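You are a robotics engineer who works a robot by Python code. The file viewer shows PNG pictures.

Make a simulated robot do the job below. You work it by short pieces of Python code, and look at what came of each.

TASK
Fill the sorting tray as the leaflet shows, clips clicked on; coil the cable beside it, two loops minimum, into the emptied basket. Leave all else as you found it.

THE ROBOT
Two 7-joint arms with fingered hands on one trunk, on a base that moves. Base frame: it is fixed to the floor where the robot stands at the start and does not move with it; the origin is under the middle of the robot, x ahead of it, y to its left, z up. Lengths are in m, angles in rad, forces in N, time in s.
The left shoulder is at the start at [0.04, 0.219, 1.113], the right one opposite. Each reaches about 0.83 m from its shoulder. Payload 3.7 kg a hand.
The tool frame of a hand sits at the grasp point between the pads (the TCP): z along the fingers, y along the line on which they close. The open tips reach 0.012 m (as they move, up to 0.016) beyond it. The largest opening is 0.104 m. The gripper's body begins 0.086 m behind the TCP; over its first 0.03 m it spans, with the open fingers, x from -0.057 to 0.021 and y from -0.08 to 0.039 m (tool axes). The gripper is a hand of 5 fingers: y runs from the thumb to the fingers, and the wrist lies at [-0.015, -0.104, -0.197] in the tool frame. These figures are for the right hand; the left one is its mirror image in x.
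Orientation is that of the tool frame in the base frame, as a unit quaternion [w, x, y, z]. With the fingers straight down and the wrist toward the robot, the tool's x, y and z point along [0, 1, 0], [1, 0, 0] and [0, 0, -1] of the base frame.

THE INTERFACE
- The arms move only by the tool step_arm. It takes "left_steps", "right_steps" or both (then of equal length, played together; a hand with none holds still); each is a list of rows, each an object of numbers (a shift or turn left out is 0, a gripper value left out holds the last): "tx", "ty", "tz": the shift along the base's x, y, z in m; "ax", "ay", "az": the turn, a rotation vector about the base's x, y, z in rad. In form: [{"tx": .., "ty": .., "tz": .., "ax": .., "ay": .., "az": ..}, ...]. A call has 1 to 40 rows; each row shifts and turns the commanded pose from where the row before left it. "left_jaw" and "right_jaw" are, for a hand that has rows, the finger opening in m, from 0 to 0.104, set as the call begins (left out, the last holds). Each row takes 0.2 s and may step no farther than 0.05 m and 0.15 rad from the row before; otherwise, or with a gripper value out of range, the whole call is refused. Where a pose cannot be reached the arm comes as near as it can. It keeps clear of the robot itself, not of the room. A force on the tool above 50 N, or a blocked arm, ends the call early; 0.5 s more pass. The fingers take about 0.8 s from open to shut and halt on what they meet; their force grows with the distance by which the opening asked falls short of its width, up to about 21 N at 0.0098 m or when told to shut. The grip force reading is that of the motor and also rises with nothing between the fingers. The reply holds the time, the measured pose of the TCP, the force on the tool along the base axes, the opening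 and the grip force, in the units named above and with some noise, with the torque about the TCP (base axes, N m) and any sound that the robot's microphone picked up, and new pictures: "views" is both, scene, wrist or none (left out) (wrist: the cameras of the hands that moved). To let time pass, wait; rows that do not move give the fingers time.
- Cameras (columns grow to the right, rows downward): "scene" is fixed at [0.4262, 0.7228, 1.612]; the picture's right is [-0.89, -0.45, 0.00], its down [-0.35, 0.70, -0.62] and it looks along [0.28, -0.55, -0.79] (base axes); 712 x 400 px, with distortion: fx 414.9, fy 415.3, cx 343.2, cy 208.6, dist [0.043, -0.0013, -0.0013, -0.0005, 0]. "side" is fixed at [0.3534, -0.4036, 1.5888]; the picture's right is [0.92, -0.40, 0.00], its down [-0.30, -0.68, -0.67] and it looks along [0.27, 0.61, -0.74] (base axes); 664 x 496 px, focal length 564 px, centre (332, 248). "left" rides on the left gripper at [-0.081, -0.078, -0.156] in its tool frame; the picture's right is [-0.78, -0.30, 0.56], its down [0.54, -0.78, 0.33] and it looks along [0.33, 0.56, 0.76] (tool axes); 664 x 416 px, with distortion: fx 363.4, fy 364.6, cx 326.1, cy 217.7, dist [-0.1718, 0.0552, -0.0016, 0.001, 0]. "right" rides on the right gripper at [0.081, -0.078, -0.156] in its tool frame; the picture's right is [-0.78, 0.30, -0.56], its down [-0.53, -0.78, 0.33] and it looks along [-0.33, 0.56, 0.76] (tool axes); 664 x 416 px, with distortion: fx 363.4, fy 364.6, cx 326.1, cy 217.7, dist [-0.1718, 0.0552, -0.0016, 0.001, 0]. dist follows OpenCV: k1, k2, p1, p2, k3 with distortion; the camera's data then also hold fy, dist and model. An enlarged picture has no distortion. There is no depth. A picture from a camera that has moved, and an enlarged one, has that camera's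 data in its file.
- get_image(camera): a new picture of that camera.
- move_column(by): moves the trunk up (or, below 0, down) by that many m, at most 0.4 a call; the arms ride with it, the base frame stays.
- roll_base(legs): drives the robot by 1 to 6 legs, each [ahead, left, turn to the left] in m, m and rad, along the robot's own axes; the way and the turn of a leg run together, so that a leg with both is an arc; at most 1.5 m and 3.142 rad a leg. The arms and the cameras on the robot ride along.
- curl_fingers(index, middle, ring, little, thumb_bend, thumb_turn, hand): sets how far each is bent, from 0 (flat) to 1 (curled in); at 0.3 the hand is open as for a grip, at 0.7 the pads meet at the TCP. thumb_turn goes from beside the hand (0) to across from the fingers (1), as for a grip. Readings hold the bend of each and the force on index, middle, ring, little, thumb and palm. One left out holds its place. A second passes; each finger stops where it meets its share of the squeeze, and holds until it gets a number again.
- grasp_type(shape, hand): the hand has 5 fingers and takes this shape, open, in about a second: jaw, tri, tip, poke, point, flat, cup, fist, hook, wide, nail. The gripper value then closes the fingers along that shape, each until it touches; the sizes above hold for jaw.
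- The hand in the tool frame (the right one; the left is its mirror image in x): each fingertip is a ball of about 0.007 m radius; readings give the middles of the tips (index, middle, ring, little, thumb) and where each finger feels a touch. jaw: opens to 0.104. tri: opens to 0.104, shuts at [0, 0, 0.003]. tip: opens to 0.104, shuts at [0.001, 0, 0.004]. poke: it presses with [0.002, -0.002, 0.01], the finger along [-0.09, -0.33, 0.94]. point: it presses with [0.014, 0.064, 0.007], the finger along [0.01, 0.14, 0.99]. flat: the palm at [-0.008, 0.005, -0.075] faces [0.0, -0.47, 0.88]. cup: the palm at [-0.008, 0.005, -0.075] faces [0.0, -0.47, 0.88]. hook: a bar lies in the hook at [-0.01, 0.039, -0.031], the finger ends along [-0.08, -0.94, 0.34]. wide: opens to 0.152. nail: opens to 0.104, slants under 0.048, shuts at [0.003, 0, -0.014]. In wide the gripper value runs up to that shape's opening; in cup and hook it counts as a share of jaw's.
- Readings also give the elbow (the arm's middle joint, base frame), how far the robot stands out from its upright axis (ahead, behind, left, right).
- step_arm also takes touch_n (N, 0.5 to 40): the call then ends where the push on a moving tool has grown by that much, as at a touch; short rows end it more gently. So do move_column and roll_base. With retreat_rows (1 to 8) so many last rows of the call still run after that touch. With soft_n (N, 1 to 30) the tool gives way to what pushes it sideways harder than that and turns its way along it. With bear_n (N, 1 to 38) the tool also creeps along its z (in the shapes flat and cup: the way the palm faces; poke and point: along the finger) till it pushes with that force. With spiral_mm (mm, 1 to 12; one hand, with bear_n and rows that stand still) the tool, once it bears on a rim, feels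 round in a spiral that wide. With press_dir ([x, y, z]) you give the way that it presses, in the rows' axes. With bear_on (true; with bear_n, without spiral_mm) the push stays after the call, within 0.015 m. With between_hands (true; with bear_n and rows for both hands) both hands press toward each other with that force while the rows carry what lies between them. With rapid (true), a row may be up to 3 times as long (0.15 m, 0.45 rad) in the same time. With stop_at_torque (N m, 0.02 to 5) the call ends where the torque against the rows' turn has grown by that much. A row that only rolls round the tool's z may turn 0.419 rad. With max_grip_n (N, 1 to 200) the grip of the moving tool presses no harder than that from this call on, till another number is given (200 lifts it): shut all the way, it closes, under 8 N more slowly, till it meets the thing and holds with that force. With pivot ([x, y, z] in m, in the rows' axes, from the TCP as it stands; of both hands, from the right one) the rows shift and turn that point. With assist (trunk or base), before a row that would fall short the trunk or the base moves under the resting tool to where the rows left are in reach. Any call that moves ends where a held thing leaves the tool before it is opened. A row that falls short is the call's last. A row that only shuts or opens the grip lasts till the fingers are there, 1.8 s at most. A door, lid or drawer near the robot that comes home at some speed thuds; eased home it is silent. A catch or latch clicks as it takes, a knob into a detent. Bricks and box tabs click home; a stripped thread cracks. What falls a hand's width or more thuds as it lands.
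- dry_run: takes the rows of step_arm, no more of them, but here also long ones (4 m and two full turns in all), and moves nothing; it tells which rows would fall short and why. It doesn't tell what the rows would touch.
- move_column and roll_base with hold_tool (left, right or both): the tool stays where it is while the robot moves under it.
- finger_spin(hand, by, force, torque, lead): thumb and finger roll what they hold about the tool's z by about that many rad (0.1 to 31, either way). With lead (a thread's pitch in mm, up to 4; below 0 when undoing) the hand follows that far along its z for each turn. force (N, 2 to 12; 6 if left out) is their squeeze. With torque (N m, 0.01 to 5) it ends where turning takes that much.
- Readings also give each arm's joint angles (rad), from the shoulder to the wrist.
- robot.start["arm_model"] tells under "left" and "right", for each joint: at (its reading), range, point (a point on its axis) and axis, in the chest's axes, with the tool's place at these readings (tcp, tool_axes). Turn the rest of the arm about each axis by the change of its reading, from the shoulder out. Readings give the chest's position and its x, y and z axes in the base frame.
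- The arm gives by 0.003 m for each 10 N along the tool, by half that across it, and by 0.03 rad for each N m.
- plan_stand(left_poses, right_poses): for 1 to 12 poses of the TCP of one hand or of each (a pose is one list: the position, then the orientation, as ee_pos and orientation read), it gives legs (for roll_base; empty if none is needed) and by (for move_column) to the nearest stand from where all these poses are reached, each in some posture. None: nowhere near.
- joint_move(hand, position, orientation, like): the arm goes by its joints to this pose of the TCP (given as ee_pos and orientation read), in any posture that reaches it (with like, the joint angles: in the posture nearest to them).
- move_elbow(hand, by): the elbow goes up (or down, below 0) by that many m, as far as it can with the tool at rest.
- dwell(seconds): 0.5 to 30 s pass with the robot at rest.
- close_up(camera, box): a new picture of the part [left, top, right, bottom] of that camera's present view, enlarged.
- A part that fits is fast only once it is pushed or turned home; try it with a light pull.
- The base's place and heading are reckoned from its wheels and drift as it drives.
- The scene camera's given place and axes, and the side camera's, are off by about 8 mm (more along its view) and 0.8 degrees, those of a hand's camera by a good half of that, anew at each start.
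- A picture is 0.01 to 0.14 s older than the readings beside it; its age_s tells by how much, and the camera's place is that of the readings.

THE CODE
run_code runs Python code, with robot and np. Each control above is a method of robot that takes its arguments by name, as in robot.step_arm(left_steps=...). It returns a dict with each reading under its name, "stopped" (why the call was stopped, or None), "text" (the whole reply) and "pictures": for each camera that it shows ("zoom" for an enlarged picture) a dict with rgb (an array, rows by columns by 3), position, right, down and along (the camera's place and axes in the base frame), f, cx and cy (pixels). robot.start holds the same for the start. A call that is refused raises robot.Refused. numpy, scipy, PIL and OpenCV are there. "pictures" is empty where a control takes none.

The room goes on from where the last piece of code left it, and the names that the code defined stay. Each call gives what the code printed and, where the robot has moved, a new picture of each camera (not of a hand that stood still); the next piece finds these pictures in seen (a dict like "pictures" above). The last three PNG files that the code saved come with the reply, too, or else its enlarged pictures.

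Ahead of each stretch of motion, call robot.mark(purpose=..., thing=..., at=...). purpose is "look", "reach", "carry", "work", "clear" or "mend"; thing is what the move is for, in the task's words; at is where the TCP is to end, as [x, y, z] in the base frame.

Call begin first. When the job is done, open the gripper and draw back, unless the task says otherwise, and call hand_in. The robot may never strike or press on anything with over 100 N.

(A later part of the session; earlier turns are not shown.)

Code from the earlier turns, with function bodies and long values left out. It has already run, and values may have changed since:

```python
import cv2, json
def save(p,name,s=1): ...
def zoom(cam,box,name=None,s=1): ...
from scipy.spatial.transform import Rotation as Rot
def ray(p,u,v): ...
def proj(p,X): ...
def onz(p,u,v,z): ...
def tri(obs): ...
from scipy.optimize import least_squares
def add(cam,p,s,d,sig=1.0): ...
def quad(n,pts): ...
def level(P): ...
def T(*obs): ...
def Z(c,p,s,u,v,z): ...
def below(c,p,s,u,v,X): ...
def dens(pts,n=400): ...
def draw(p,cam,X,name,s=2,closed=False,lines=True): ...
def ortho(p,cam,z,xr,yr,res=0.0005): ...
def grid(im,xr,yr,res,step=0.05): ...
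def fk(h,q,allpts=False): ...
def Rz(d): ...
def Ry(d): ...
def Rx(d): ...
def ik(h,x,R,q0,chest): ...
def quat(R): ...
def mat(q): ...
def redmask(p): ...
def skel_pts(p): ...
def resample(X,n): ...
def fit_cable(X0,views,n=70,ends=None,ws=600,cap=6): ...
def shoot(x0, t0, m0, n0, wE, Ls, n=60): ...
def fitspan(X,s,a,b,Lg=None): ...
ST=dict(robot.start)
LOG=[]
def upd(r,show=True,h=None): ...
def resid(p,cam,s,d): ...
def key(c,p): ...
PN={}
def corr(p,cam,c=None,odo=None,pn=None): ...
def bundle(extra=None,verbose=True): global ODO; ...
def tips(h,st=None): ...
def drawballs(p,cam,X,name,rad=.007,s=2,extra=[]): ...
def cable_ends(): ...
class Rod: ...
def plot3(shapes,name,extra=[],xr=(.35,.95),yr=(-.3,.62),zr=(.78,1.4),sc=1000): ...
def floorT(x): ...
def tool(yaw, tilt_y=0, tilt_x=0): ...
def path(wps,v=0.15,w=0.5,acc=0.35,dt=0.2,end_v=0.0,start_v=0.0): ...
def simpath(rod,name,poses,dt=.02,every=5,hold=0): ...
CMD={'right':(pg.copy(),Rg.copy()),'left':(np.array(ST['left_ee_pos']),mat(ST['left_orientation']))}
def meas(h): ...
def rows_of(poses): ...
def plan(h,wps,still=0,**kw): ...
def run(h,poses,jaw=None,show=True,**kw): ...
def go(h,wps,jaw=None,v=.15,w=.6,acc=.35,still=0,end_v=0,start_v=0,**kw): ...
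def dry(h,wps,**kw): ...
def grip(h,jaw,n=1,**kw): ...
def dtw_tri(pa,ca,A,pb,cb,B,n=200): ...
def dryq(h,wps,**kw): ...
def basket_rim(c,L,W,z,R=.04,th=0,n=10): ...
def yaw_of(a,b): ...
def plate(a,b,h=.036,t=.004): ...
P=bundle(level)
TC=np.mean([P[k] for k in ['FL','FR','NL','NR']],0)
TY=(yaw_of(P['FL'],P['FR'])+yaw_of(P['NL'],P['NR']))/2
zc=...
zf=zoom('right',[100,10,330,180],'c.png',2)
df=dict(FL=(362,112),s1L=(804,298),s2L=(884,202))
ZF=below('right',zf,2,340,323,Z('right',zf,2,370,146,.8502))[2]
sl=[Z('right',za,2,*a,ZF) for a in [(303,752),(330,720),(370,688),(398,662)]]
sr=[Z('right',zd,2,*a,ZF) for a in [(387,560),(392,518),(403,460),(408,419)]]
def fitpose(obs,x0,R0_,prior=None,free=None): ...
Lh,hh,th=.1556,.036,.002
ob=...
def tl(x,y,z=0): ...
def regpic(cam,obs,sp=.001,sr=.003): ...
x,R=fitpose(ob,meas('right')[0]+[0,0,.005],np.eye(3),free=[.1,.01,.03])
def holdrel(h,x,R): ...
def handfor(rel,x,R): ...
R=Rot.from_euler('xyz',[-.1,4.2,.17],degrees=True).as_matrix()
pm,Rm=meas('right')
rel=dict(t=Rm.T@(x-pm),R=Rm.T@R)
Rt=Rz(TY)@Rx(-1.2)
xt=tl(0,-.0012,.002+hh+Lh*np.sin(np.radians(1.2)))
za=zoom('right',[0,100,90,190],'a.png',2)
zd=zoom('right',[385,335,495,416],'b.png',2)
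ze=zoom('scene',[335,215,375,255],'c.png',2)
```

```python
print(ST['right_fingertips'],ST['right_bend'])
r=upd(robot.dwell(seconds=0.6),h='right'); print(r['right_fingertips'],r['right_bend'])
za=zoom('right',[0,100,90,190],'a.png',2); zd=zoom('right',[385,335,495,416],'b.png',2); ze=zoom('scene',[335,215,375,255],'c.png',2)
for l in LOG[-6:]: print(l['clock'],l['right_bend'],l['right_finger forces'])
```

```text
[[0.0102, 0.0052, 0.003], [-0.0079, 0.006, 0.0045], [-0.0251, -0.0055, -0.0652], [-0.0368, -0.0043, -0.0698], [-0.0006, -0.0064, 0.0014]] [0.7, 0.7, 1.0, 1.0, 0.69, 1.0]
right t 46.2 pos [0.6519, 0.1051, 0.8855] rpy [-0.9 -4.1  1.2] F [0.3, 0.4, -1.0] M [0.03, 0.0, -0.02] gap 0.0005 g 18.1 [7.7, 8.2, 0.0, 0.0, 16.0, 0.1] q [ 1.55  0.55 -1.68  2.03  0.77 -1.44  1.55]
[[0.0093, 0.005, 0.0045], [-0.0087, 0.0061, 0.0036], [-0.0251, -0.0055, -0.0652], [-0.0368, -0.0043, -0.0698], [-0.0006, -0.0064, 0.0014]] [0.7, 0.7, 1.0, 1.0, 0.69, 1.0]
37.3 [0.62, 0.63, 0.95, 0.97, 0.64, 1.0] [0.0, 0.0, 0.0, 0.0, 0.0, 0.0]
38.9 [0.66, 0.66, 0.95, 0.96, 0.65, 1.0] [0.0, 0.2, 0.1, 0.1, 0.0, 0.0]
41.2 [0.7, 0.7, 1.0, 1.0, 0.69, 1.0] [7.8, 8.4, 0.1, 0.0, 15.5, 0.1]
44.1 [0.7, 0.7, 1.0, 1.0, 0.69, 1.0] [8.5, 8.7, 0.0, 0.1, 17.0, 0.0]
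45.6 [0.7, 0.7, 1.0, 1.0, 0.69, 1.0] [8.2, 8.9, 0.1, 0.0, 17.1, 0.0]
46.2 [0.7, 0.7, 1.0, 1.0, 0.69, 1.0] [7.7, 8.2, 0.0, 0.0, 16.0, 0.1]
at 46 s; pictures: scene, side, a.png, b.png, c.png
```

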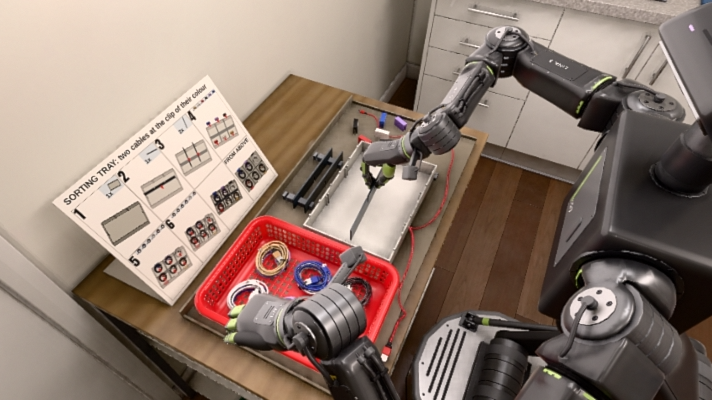

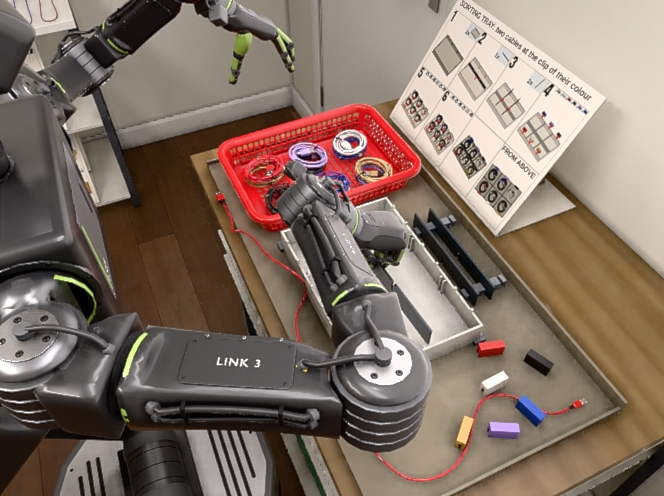

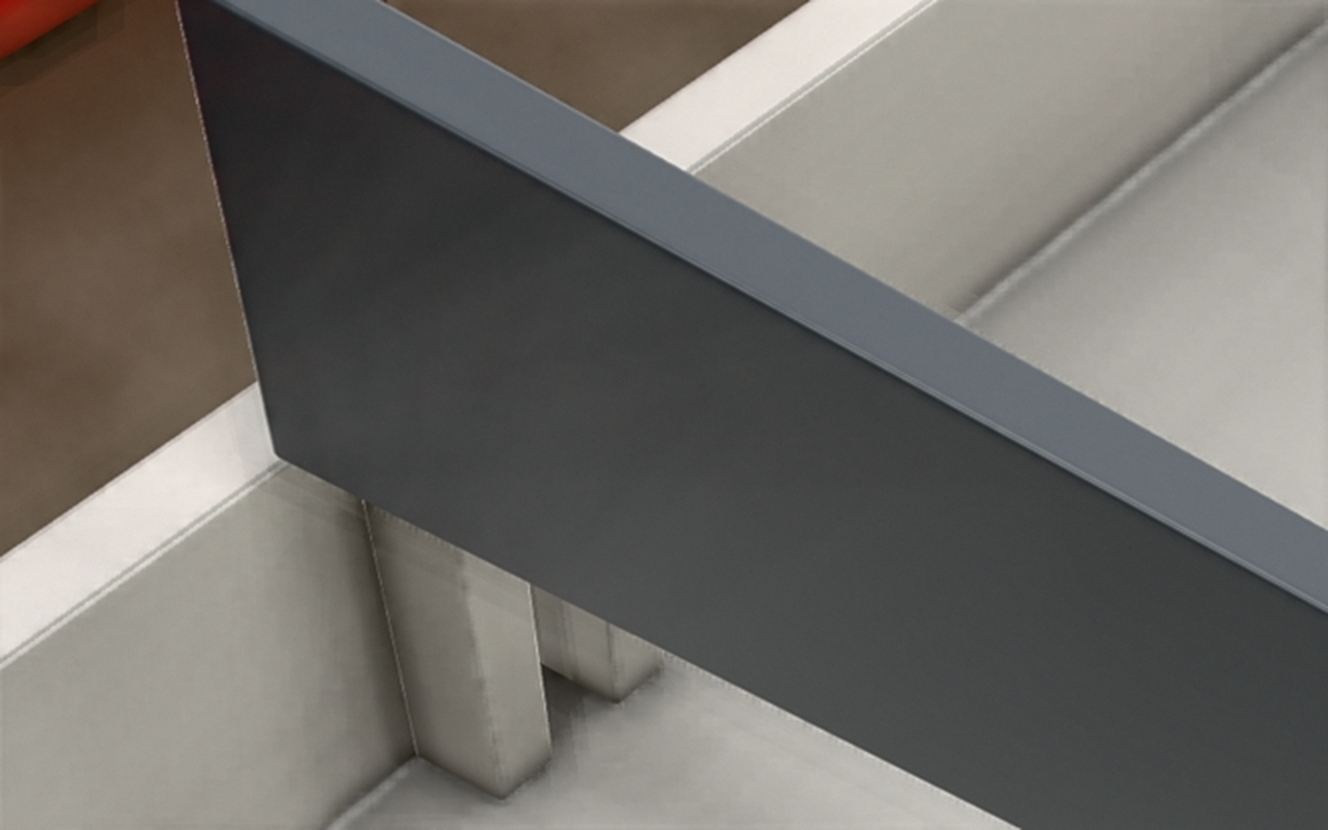

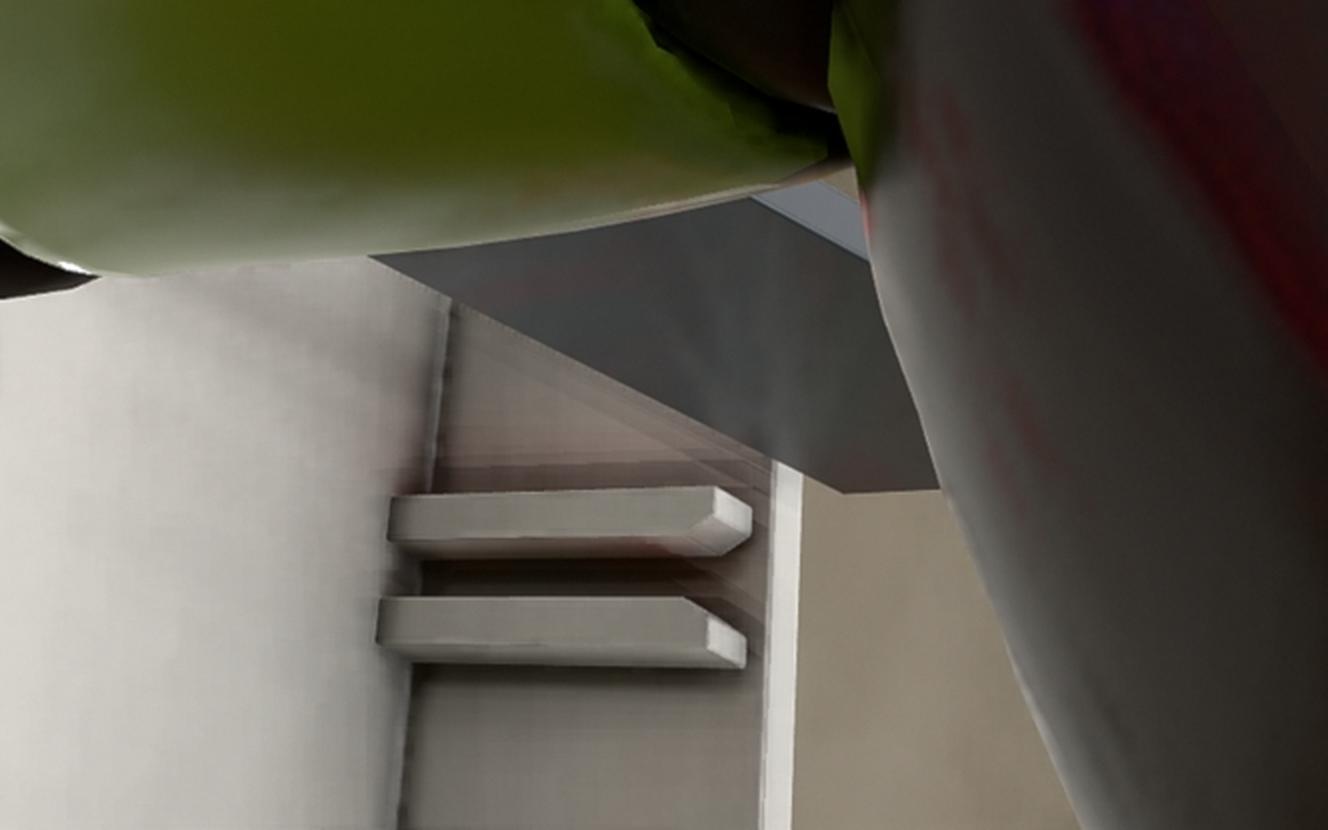

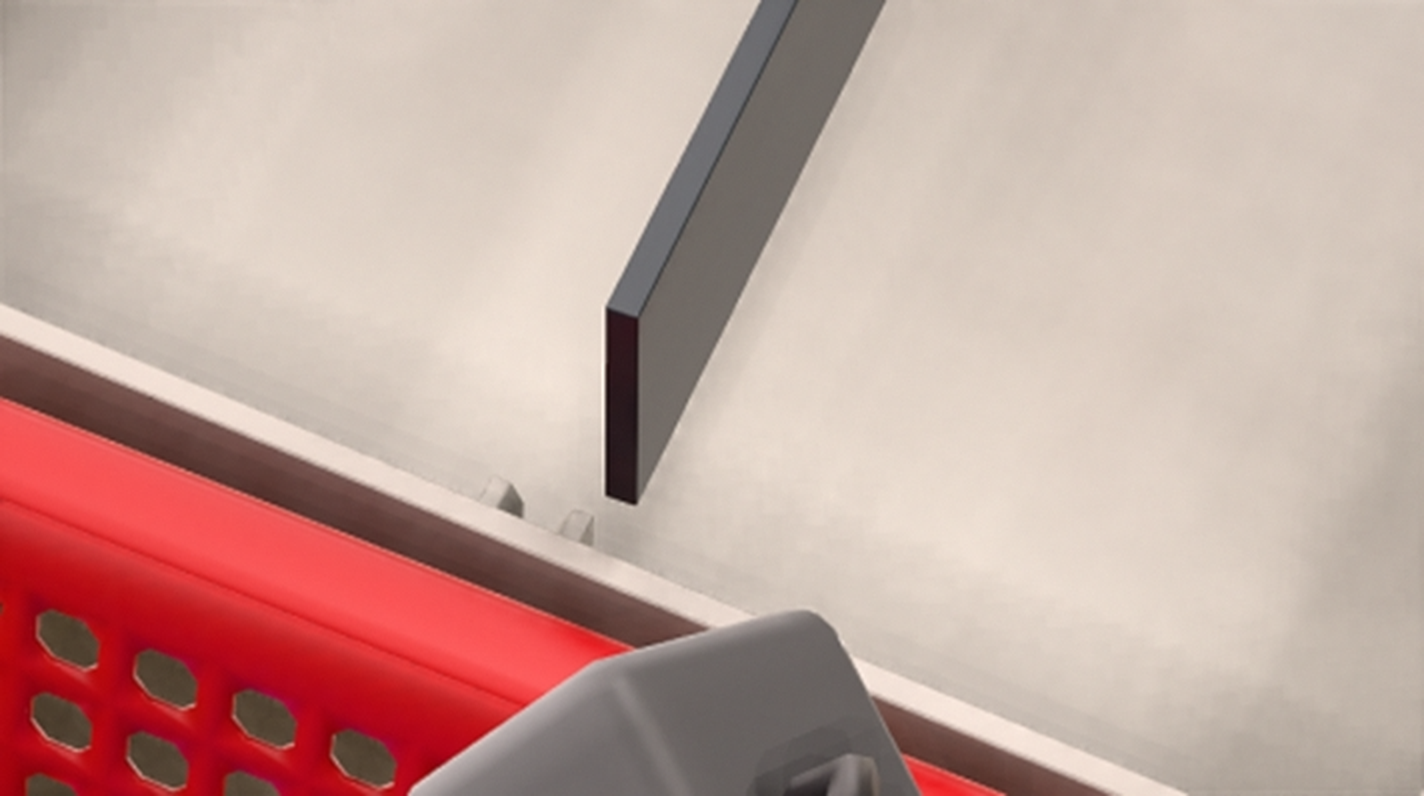

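```python
def endpix(name=None):
    z=zoom('scene',[335,215,375,255],name,2); im=np.asarray(z['rgb']).astype(float); m=(im.sum(2)<170)&(im[...,0]<90); m[285:]=False; m[:,:150]=False
    n,lab,st,cen=cv2.connectedComponentsWithStats(m.astype(np.uint8)); k=1+np.argmax(st[1:,4]); vv,uu=np.nonzero(lab==k)
    b=vv>vv.max()-5; t=vv<vv.min()+6; return np.round([uu[t].mean()*2+1,vv.min()*2,uu[b].mean()*2+1,vv.max()*2+2],1)
print(endpix())
r=grip('right',None,n=2,max_grip_n=8,show=False); print(r['clock'],endpix(),r['right_finger forces'],r['right_fingertips'][:2])
for i in range(4):
    r=upd(robot.dwell(seconds=0.5),show=False); print(r['clock'],endpix(),r['right_finger forces'],r['right_fingertips'][:2],r['right_fingertips'][4])
```

```text
[618.8 308.  625.6 504. ]
47.0 [547.  292.  556.4 484. ] [3.9, 4.2, 0.0, 0.0, 8.3, 0.0] [[0.0096, 0.0059, 0.0039], [-0.0087, 0.0061, 0.0036]]
47.5 [586.1 306.  589.9 498. ] [3.7, 3.4, 0.0, 0.0, 6.9, 0.0] [[0.0096, 0.0059, 0.0039], [-0.0091, 0.0072, 0.0047]] [-0.0009, -0.0076, 0.0034]
48.0 [574.5 294.  576.8 488. ] [3.6, 3.4, 0.0, 0.0, 7.0, 0.0] [[0.0096, 0.0059, 0.0039], [-0.009, 0.0068, 0.0044]] [-0.0009, -0.0076, 0.0034]
48.5 [575.1 296.  576.1 488. ] [3.6, 3.5, 0.0, 0.0, 7.1, 0.0] [[0.0096, 0.0059, 0.0039], [-0.009, 0.0068, 0.0044]] [-0.0009, -0.0076, 0.0034]
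49.0 [575.1 296.  576.1 488. ] [3.6, 3.3, 0.0, 0.0, 7.1, 0.0] [[0.0096, 0.0059, 0.0039], [-0.009, 0.0068, 0.0044]] [-0.0009, -0.0076, 0.0034]
at 49 s; pictures: scene, side, 156_zoom.png, 158_zoom.png, 160_zoom.png
```

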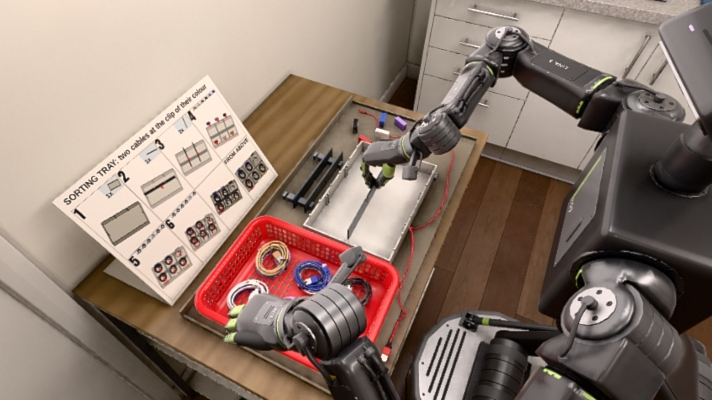

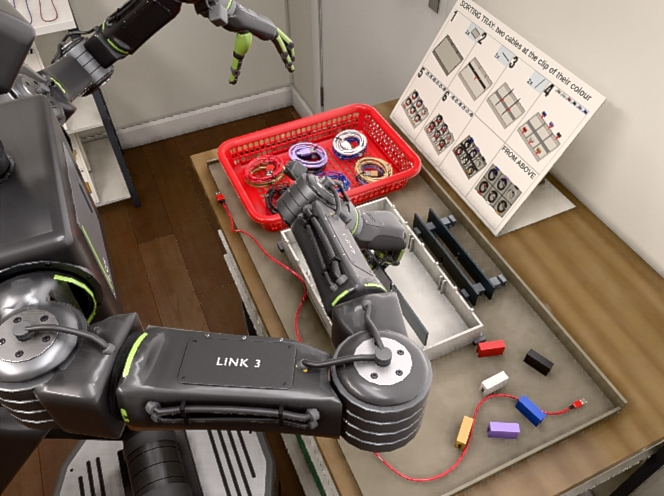

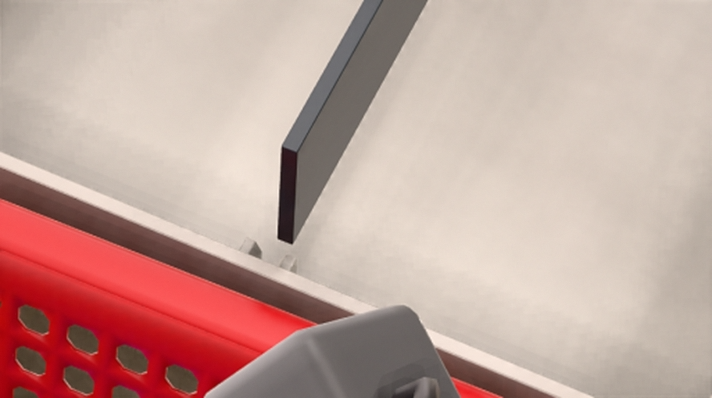

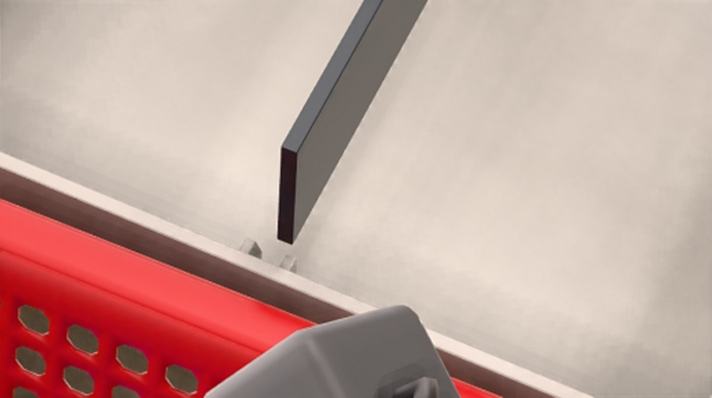

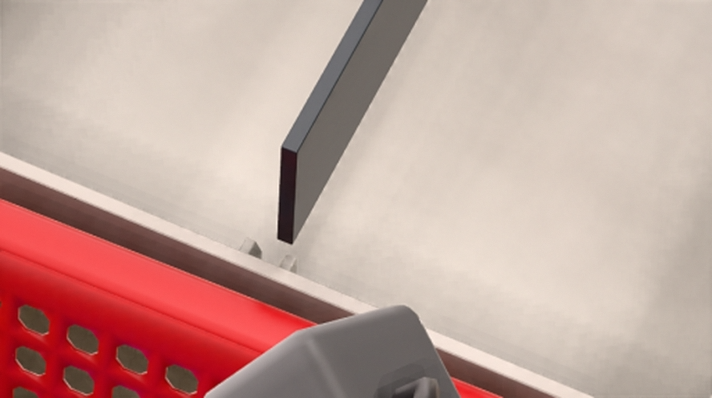

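```python
za=zoom('right',[0,75,180,200],'a.png',2); zd=zoom('right',[385,335,495,416],'b.png',2); ze=zoom('scene',[335,215,375,255]); zc=zoom('side',[400,305,460,365],'c.png',1.6)
print(endpix())
```

```text
[575.1 296.  576.1 488. ]
at 49 s; pictures: a.png, b.png, c.png
```

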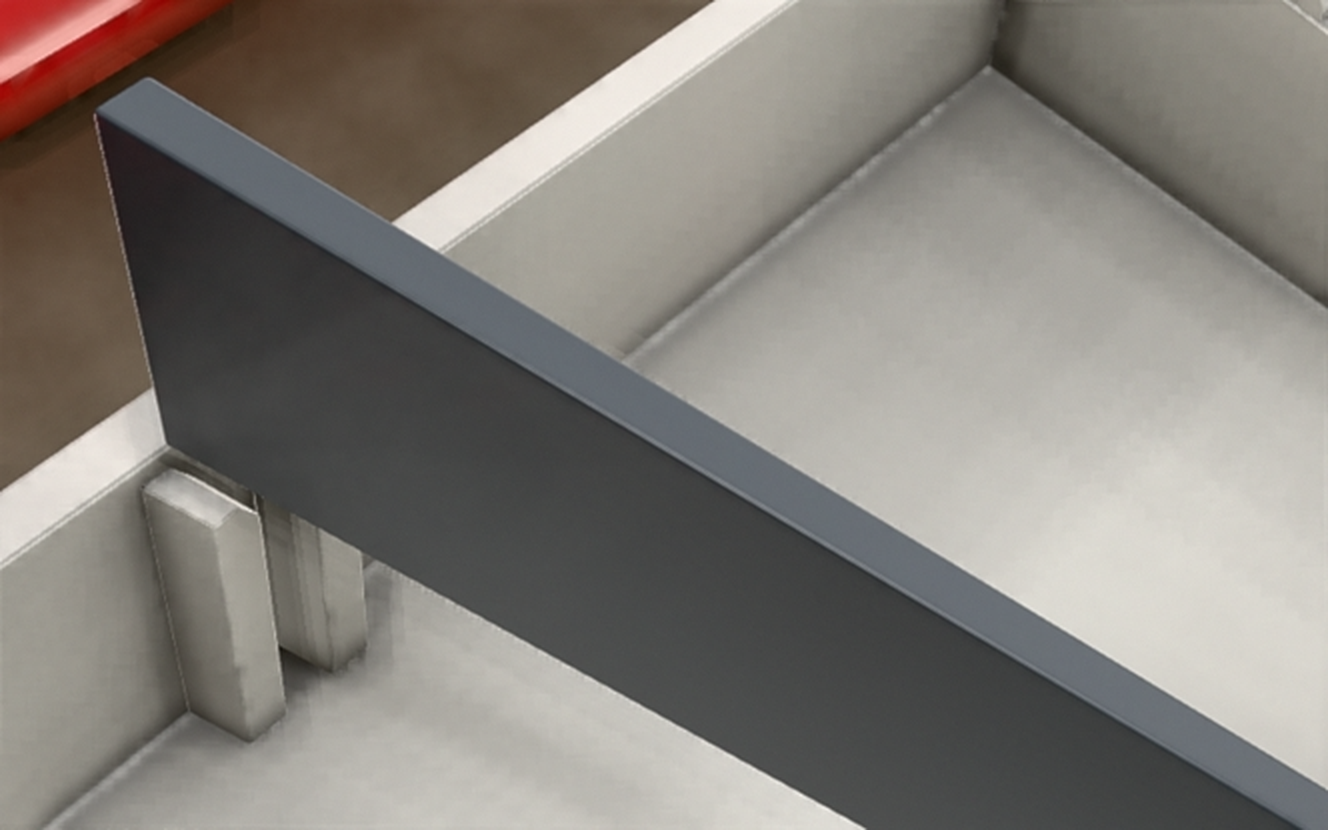

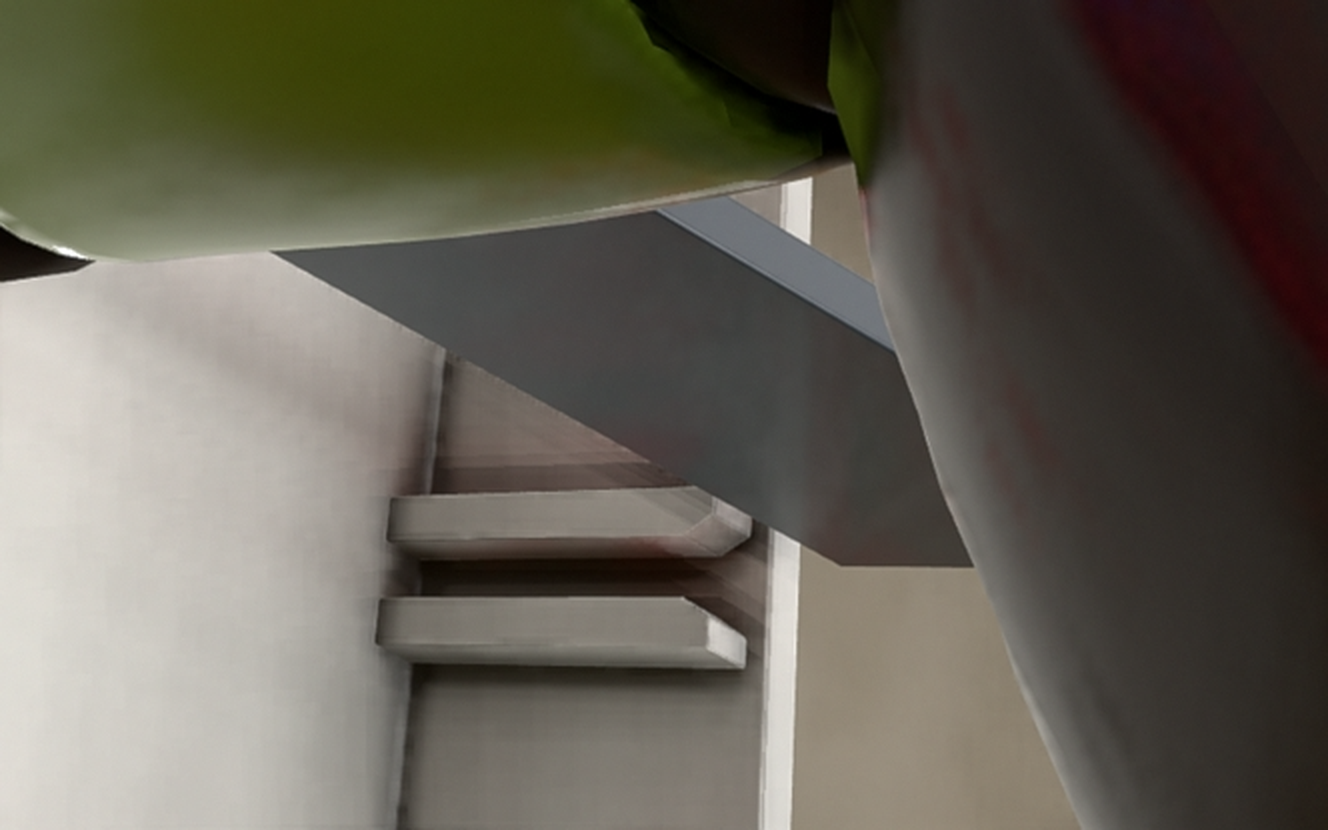

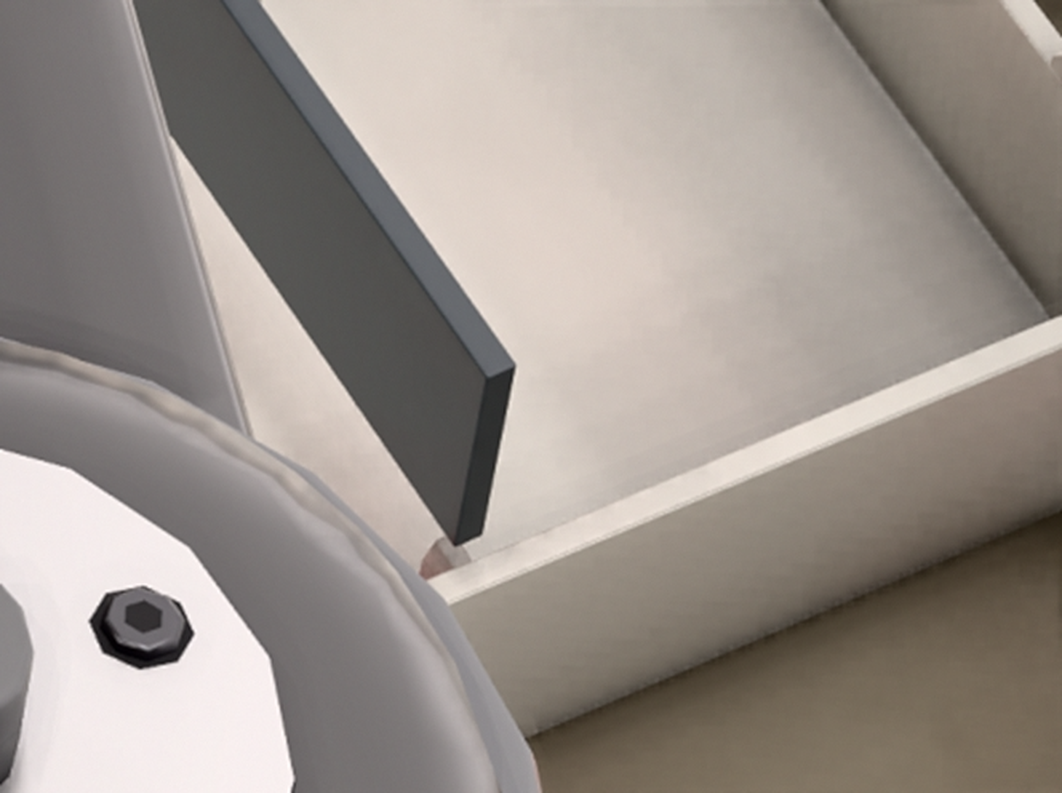

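```python
zfl=ZF-TC[2]
regpic('right',[(za,2,tl(.1034,.1562,zfl),(989,67)),(za,2,tl(0,.1508,zfl),(310,692)),(zd,2,tl(0,-.1508,zfl),(385,569))],sp=.0007,sr=.002)
ob=[('right',za,2,(-th,Lh,0),(96,114)),('right',za,2,(th,Lh,0),(149,77)),('right',za,2,(-th,Lh,-hh),(168,445)),('right',zd,2,(-th,-Lh,-hh),(841,566)),
('scene',ze,2,(0,Lh,0),(578,299)),('scene',ze,2,(0,Lh,-hh),(571,484)),('side',zc,1.6,(-th,-Lh,0),(486,378)),('side',zc,1.6,(th,-Lh,0),(516,366)),('side',zc,1.6,(-th,-Lh,-hh),(455,546)),('side',zc,1.6,(th,-Lh,-hh),(483,534))]
x,R=fitpose(ob,meas('right')[0]+[0,0,.005],np.eye(3),free=[.1,.01,.03])
def tloc(X): return Rz(-TY)@(X-TC)*1000
print(x,Rot.from_matrix(R).as_euler('xyz',degrees=True),meas('right')[0],CMD['right'][0])
print('bottom ends',tloc(x+R@[0,Lh,-hh]),tloc(x+R@[0,-Lh,-hh]))
print('wall inner, right cam',tloc(Z('right',za,2,0,566,TC[2])),tloc(Z('right',za,2,445,250,TC[2])),tloc(Z('right',zd,2,766,600,TC[2])), 'side',tloc(Z('side',zc,1.6,470,565,TC[2])))
```

```text
pn [ 1.1 -0.9 -0.4  1.2 -2.  -0.6] res [-1.4 -1.4  1.7  0.5 -0.4  0.5]
res [-0.4 -0.5  0.7  0.5  0.  -0.5  0.1 -0.3  1.   1.2 -0.1 -0.6  0.3 -0.2  0.  -0.9 -0.5  1.  -0.1  0.4] scale [-0.0447 -0.0018 -0.0162]
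[0.6507 0.104  0.8915] [-0.0249 -0.9693  2.0738] [0.6519 0.1051 0.8855] [0.6518 0.1048 0.885 ]
bottom ends [ -4.1168 153.8811   5.1719] [   4.0372 -157.2121    5.307 ]
wall inner, right cam [-17.1033 155.9337   0.    ] [ 22.2277 156.0171   0.    ] [  -1.0909 -155.3833    0.    ] side [   5.0465 -156.8723    0.    ]
at 49 s; pictures: none, as the robot has not moved
```

```python
rel=holdrel('right',x,R)
w_=[handfor(rel,tl(0,-.0005,hh+.0045),Rz(TY)@Rx(-.7)),handfor(rel,tl(0,-.0005,hh-.001),Rz(TY)@Rx(-.7)),handfor(rel,tl(0,0.0001,hh-.007),Rz(TY))]
r=go('right',w_,v=.012,w=.05,still=1)
za=zoom('right',[0,75,180,200],'a.png',1.5); zd=zoom('right',[385,335,495,416],'b.png',1.5); zc=zoom('side',[400,305,460,365],'c.png',1.2)
print(r['right_finger forces'])
```

```text
right t 51.5 pos [0.6514, 0.1069, 0.8743] rpy [-1.2 -2.8 -0.6] F [0.0, -0.1, -1.2] M [0.03, -0.01, 0.0] gap 0.0001 g 7.7 [3.6, 3.4, 0.0, 0.0, 7.0, 0.0] q [ 1.52  0.53 -1.68  2.    0.78 -1.45  1.57]
  | right joints allow a turn about the tool's z of: [1.745, -4.014]
   err mm [-0.9  0.4  1.6] deg [-0.24  0.22 -0.1 ]
[3.6, 3.4, 0.0, 0.0, 7.0, 0.0]
at 51 s; pictures: scene, right, side, a.png, b.png, c.png
```

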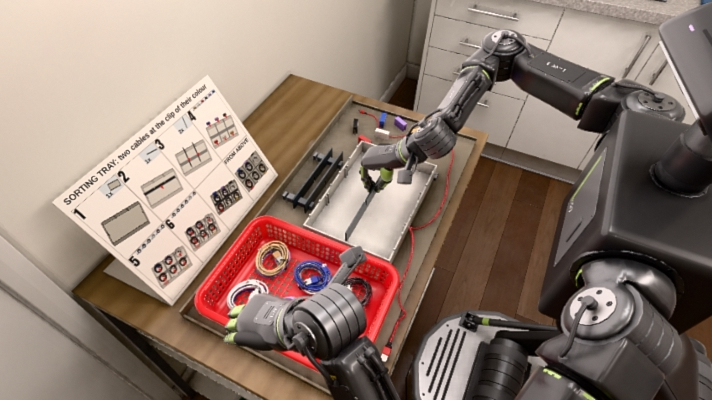

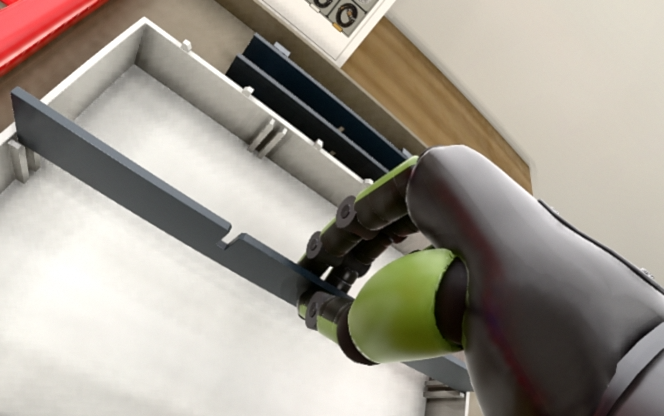

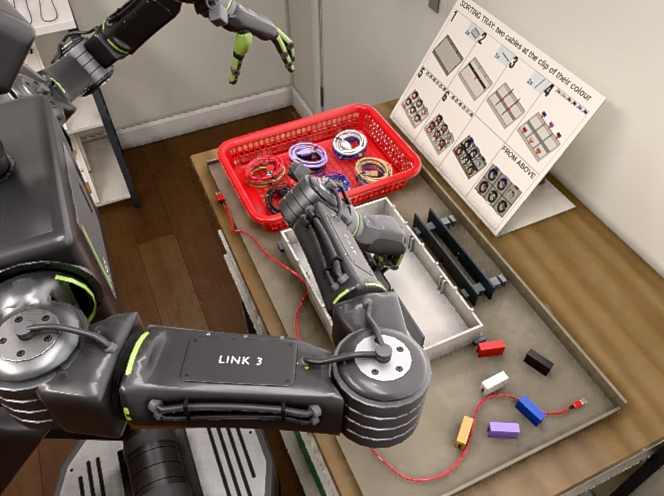

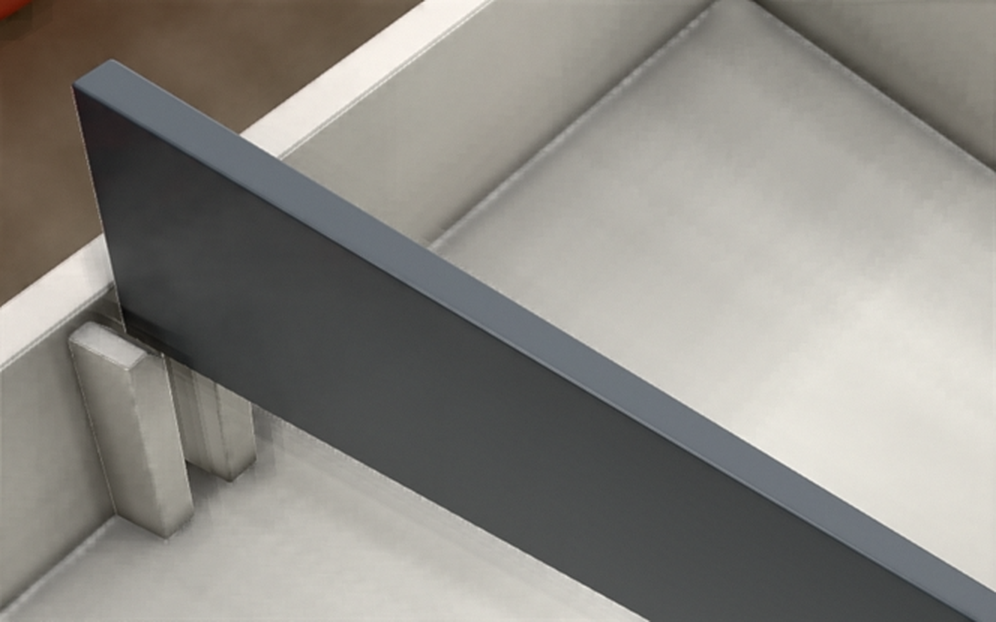

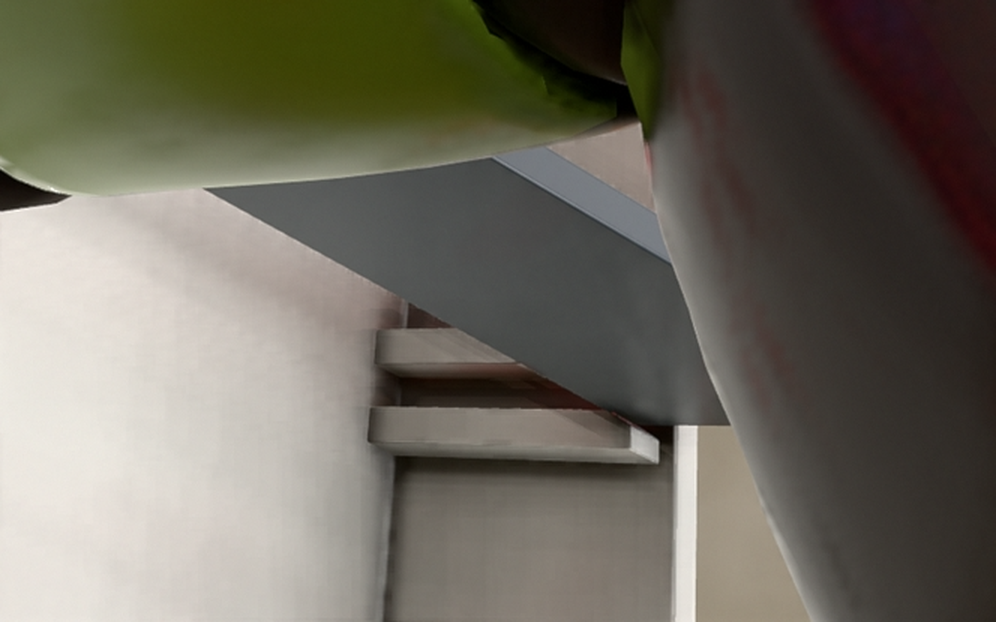

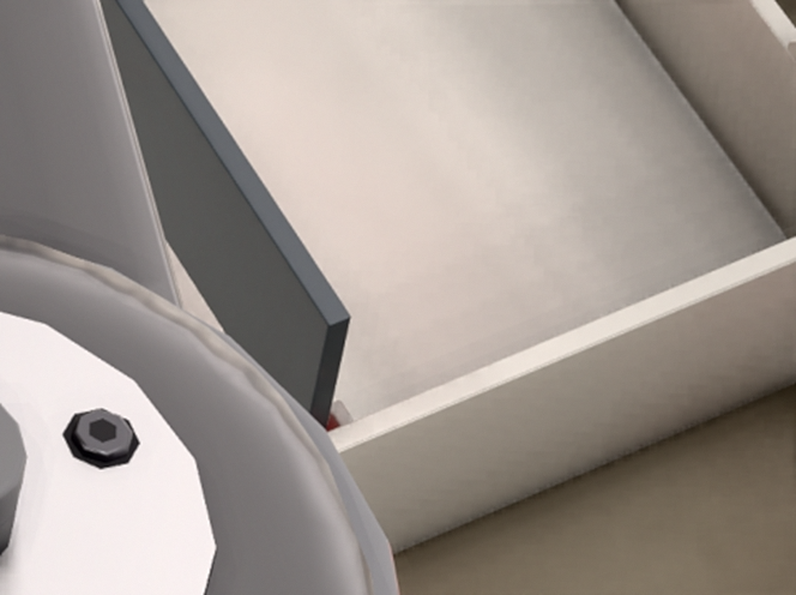

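```python
robot.mark(purpose='work',thing='the long divider',at=[TC[0],TC[1],0.843])
p0,Rc=CMD['right']
r=go('right',[(p0+[0,0,-.033],Rc)],v=.025,touch_n=4)
print(r['right_fingertips'])
za=zoom('right',[0,40,180,165],'a.png',1.5); zc=zoom('side',[390,315,450,375],'c.png',1.2)
```

```text
right t 53.2 pos [0.6521, 0.1067, 0.8402] rpy [-1.  -2.8 -0.6] F [-0.7, 0.7, 1.3] M [0.02, 0.02, 0.01] gap 0.0001 g 7.9 [3.8, 4.0, 0.0, 0.0, 7.2, 0.1] q [ 1.49  0.52 -1.74  1.98  0.71 -1.41  1.6 ]
  | right joints allow a turn about the tool's z of: [1.745, -4.014]
   err mm [-0.2  0.2  0.5] deg [ 0.    0.3  -0.09]
[[0.0096, 0.0059, 0.0039], [-0.009, 0.0068, 0.0044], [-0.0251, -0.0055, -0.0652], [-0.0368, -0.0043, -0.0698], [-0.0009, -0.0076, 0.0034]]
at 53 s; pictures: scene, right, side, a.png, c.png
```

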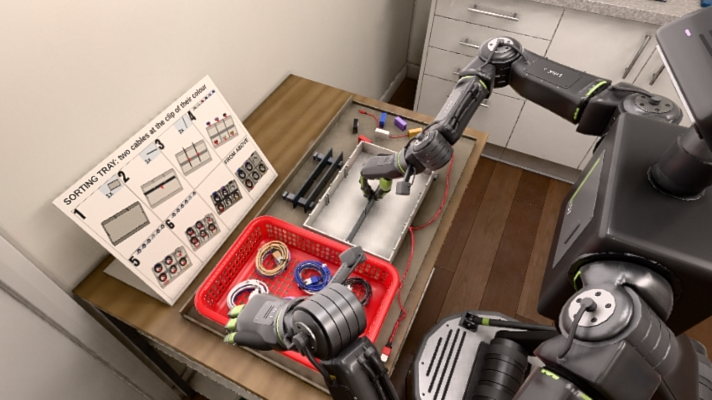

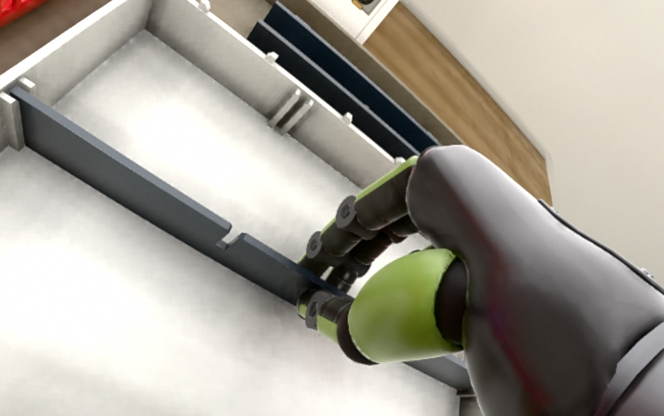

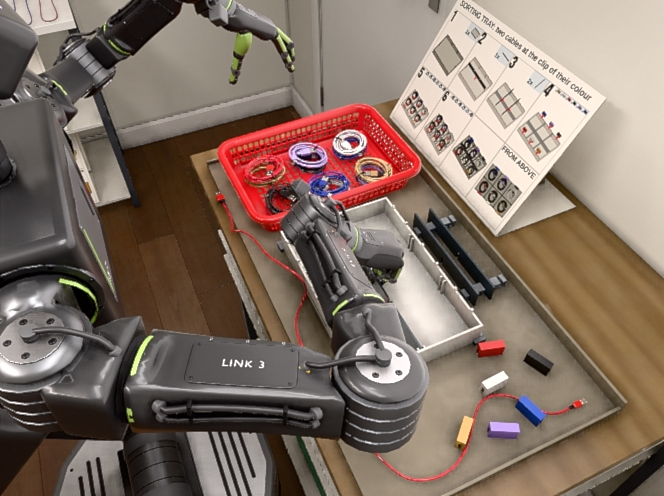

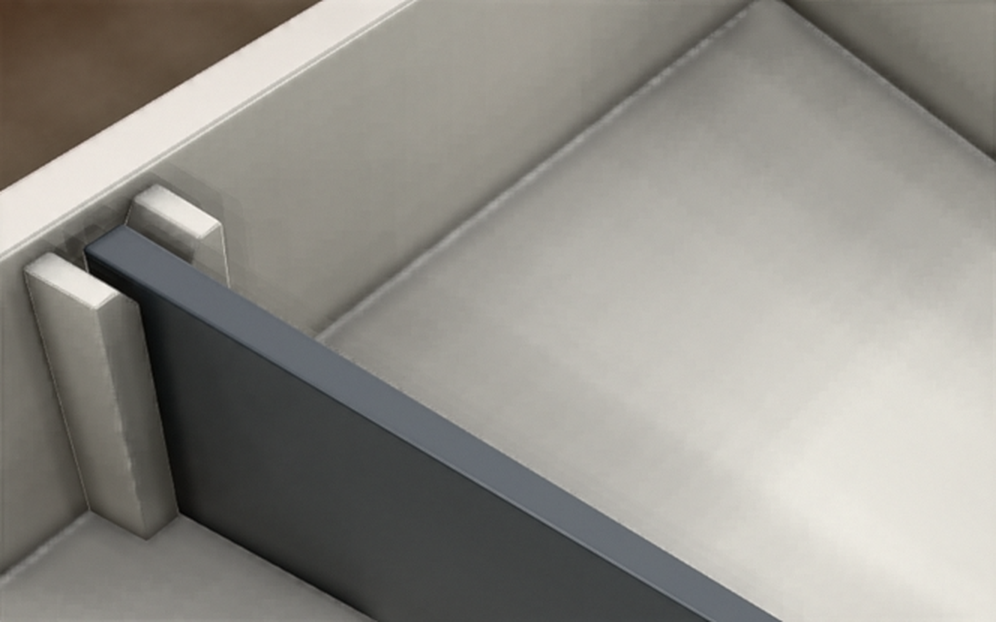

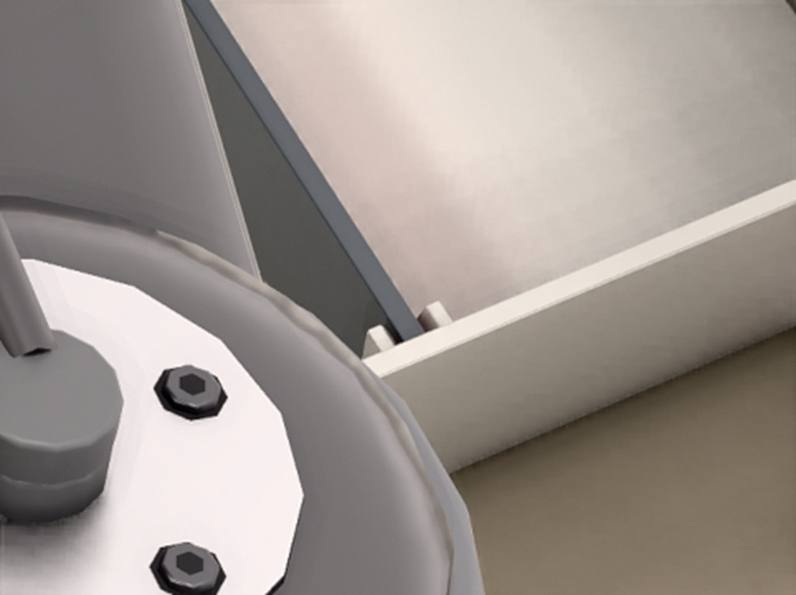

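```python
p0,Rc=CMD['right']
r=go('right',[(p0+[0,0,-.002],Rc)],v=.01,touch_n=4,still=2)
robot.mark(purpose='clear',thing='the long divider',at=[p0[0],p0[1],0.88])
r=grip('right',0.014,n=2,show=False)
def divgrip(n,off=.024):
    c=(P[n+'L']+P[n+'R'])/2; y=yaw_of(P[n+'L'],P[n+'R']); return c,y,c+Rz(y)@[.0003,off,-.0045]
c2,y2,g2=divgrip('s2'); print(c2,y2,np.linalg.norm(P['s2L']-P['s2R']))
robot.mark(purpose='reach',thing='the first cross divider',at=g2.tolist())
p0,Rc=CMD['right']
r=go('right',[(p0+[0,0,.025],Rc),([.69,.112,.89],tool(0)),([.79,.128,.89],tool(y2)),(g2+[0,0,.025],tool(y2))],v=.16)
z=zoom('right',[0,100,400,416]); drawballs(z,'right',tips('right')[[0,1,4]],'a.png',extra=plate(P['s1L'],P['s1R'])+plate(P['s2L'],P['s2R']))
```

```text
right t 54.4 pos [0.6522, 0.1059, 0.8413] rpy [-1.  -2.7 -0.5] F [0.0, 0.2, 1.2] M [-0.01, 0.0, 0.03] gap 0.0002 g 8.4 [3.8, 3.9, 0.0, 0.0, 7.7, 0.0] q [ 1.49  0.52 -1.74  1.98  0.72 -1.41  1.6 ]
STOPPED stopped in row 4 (right hand): the force on the tool changed by as much as was asked; the commanded pose now lies on the row's line, as far along as the tool got
  | right joints allow a turn about the tool's z of: [1.745, -4.014]
  | stopped in row 4 (right hand): the force on the tool changed by as much as was asked; the commanded pose now lies on the row's line, as far along as the tool got
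[0.8211 0.1077 0.8459] 0.7165329429304421 0.2051712189031269
right t 58.2 pos [0.8227, 0.1327, 0.8652] rpy [ 0.1 -0.2  0.6] F [-0.1, -0.2, -1.0] M [-0.01, -0.05, 0.03] gap 0.0145 g 0.0 [0.0, 0.0, 0.1, 0.1, 0.1, 0.1] q [ 1.52  0.22 -1.63  1.13  1.   -1.1   1.05]
  | right joints allow a turn about the tool's z of: [1.047, -1.222]
   err mm [ 1.6  1.  -1.2] deg [ 0.08 -0.24 -0.07]
at 58 s; pictures: scene, right, side, a.png
```

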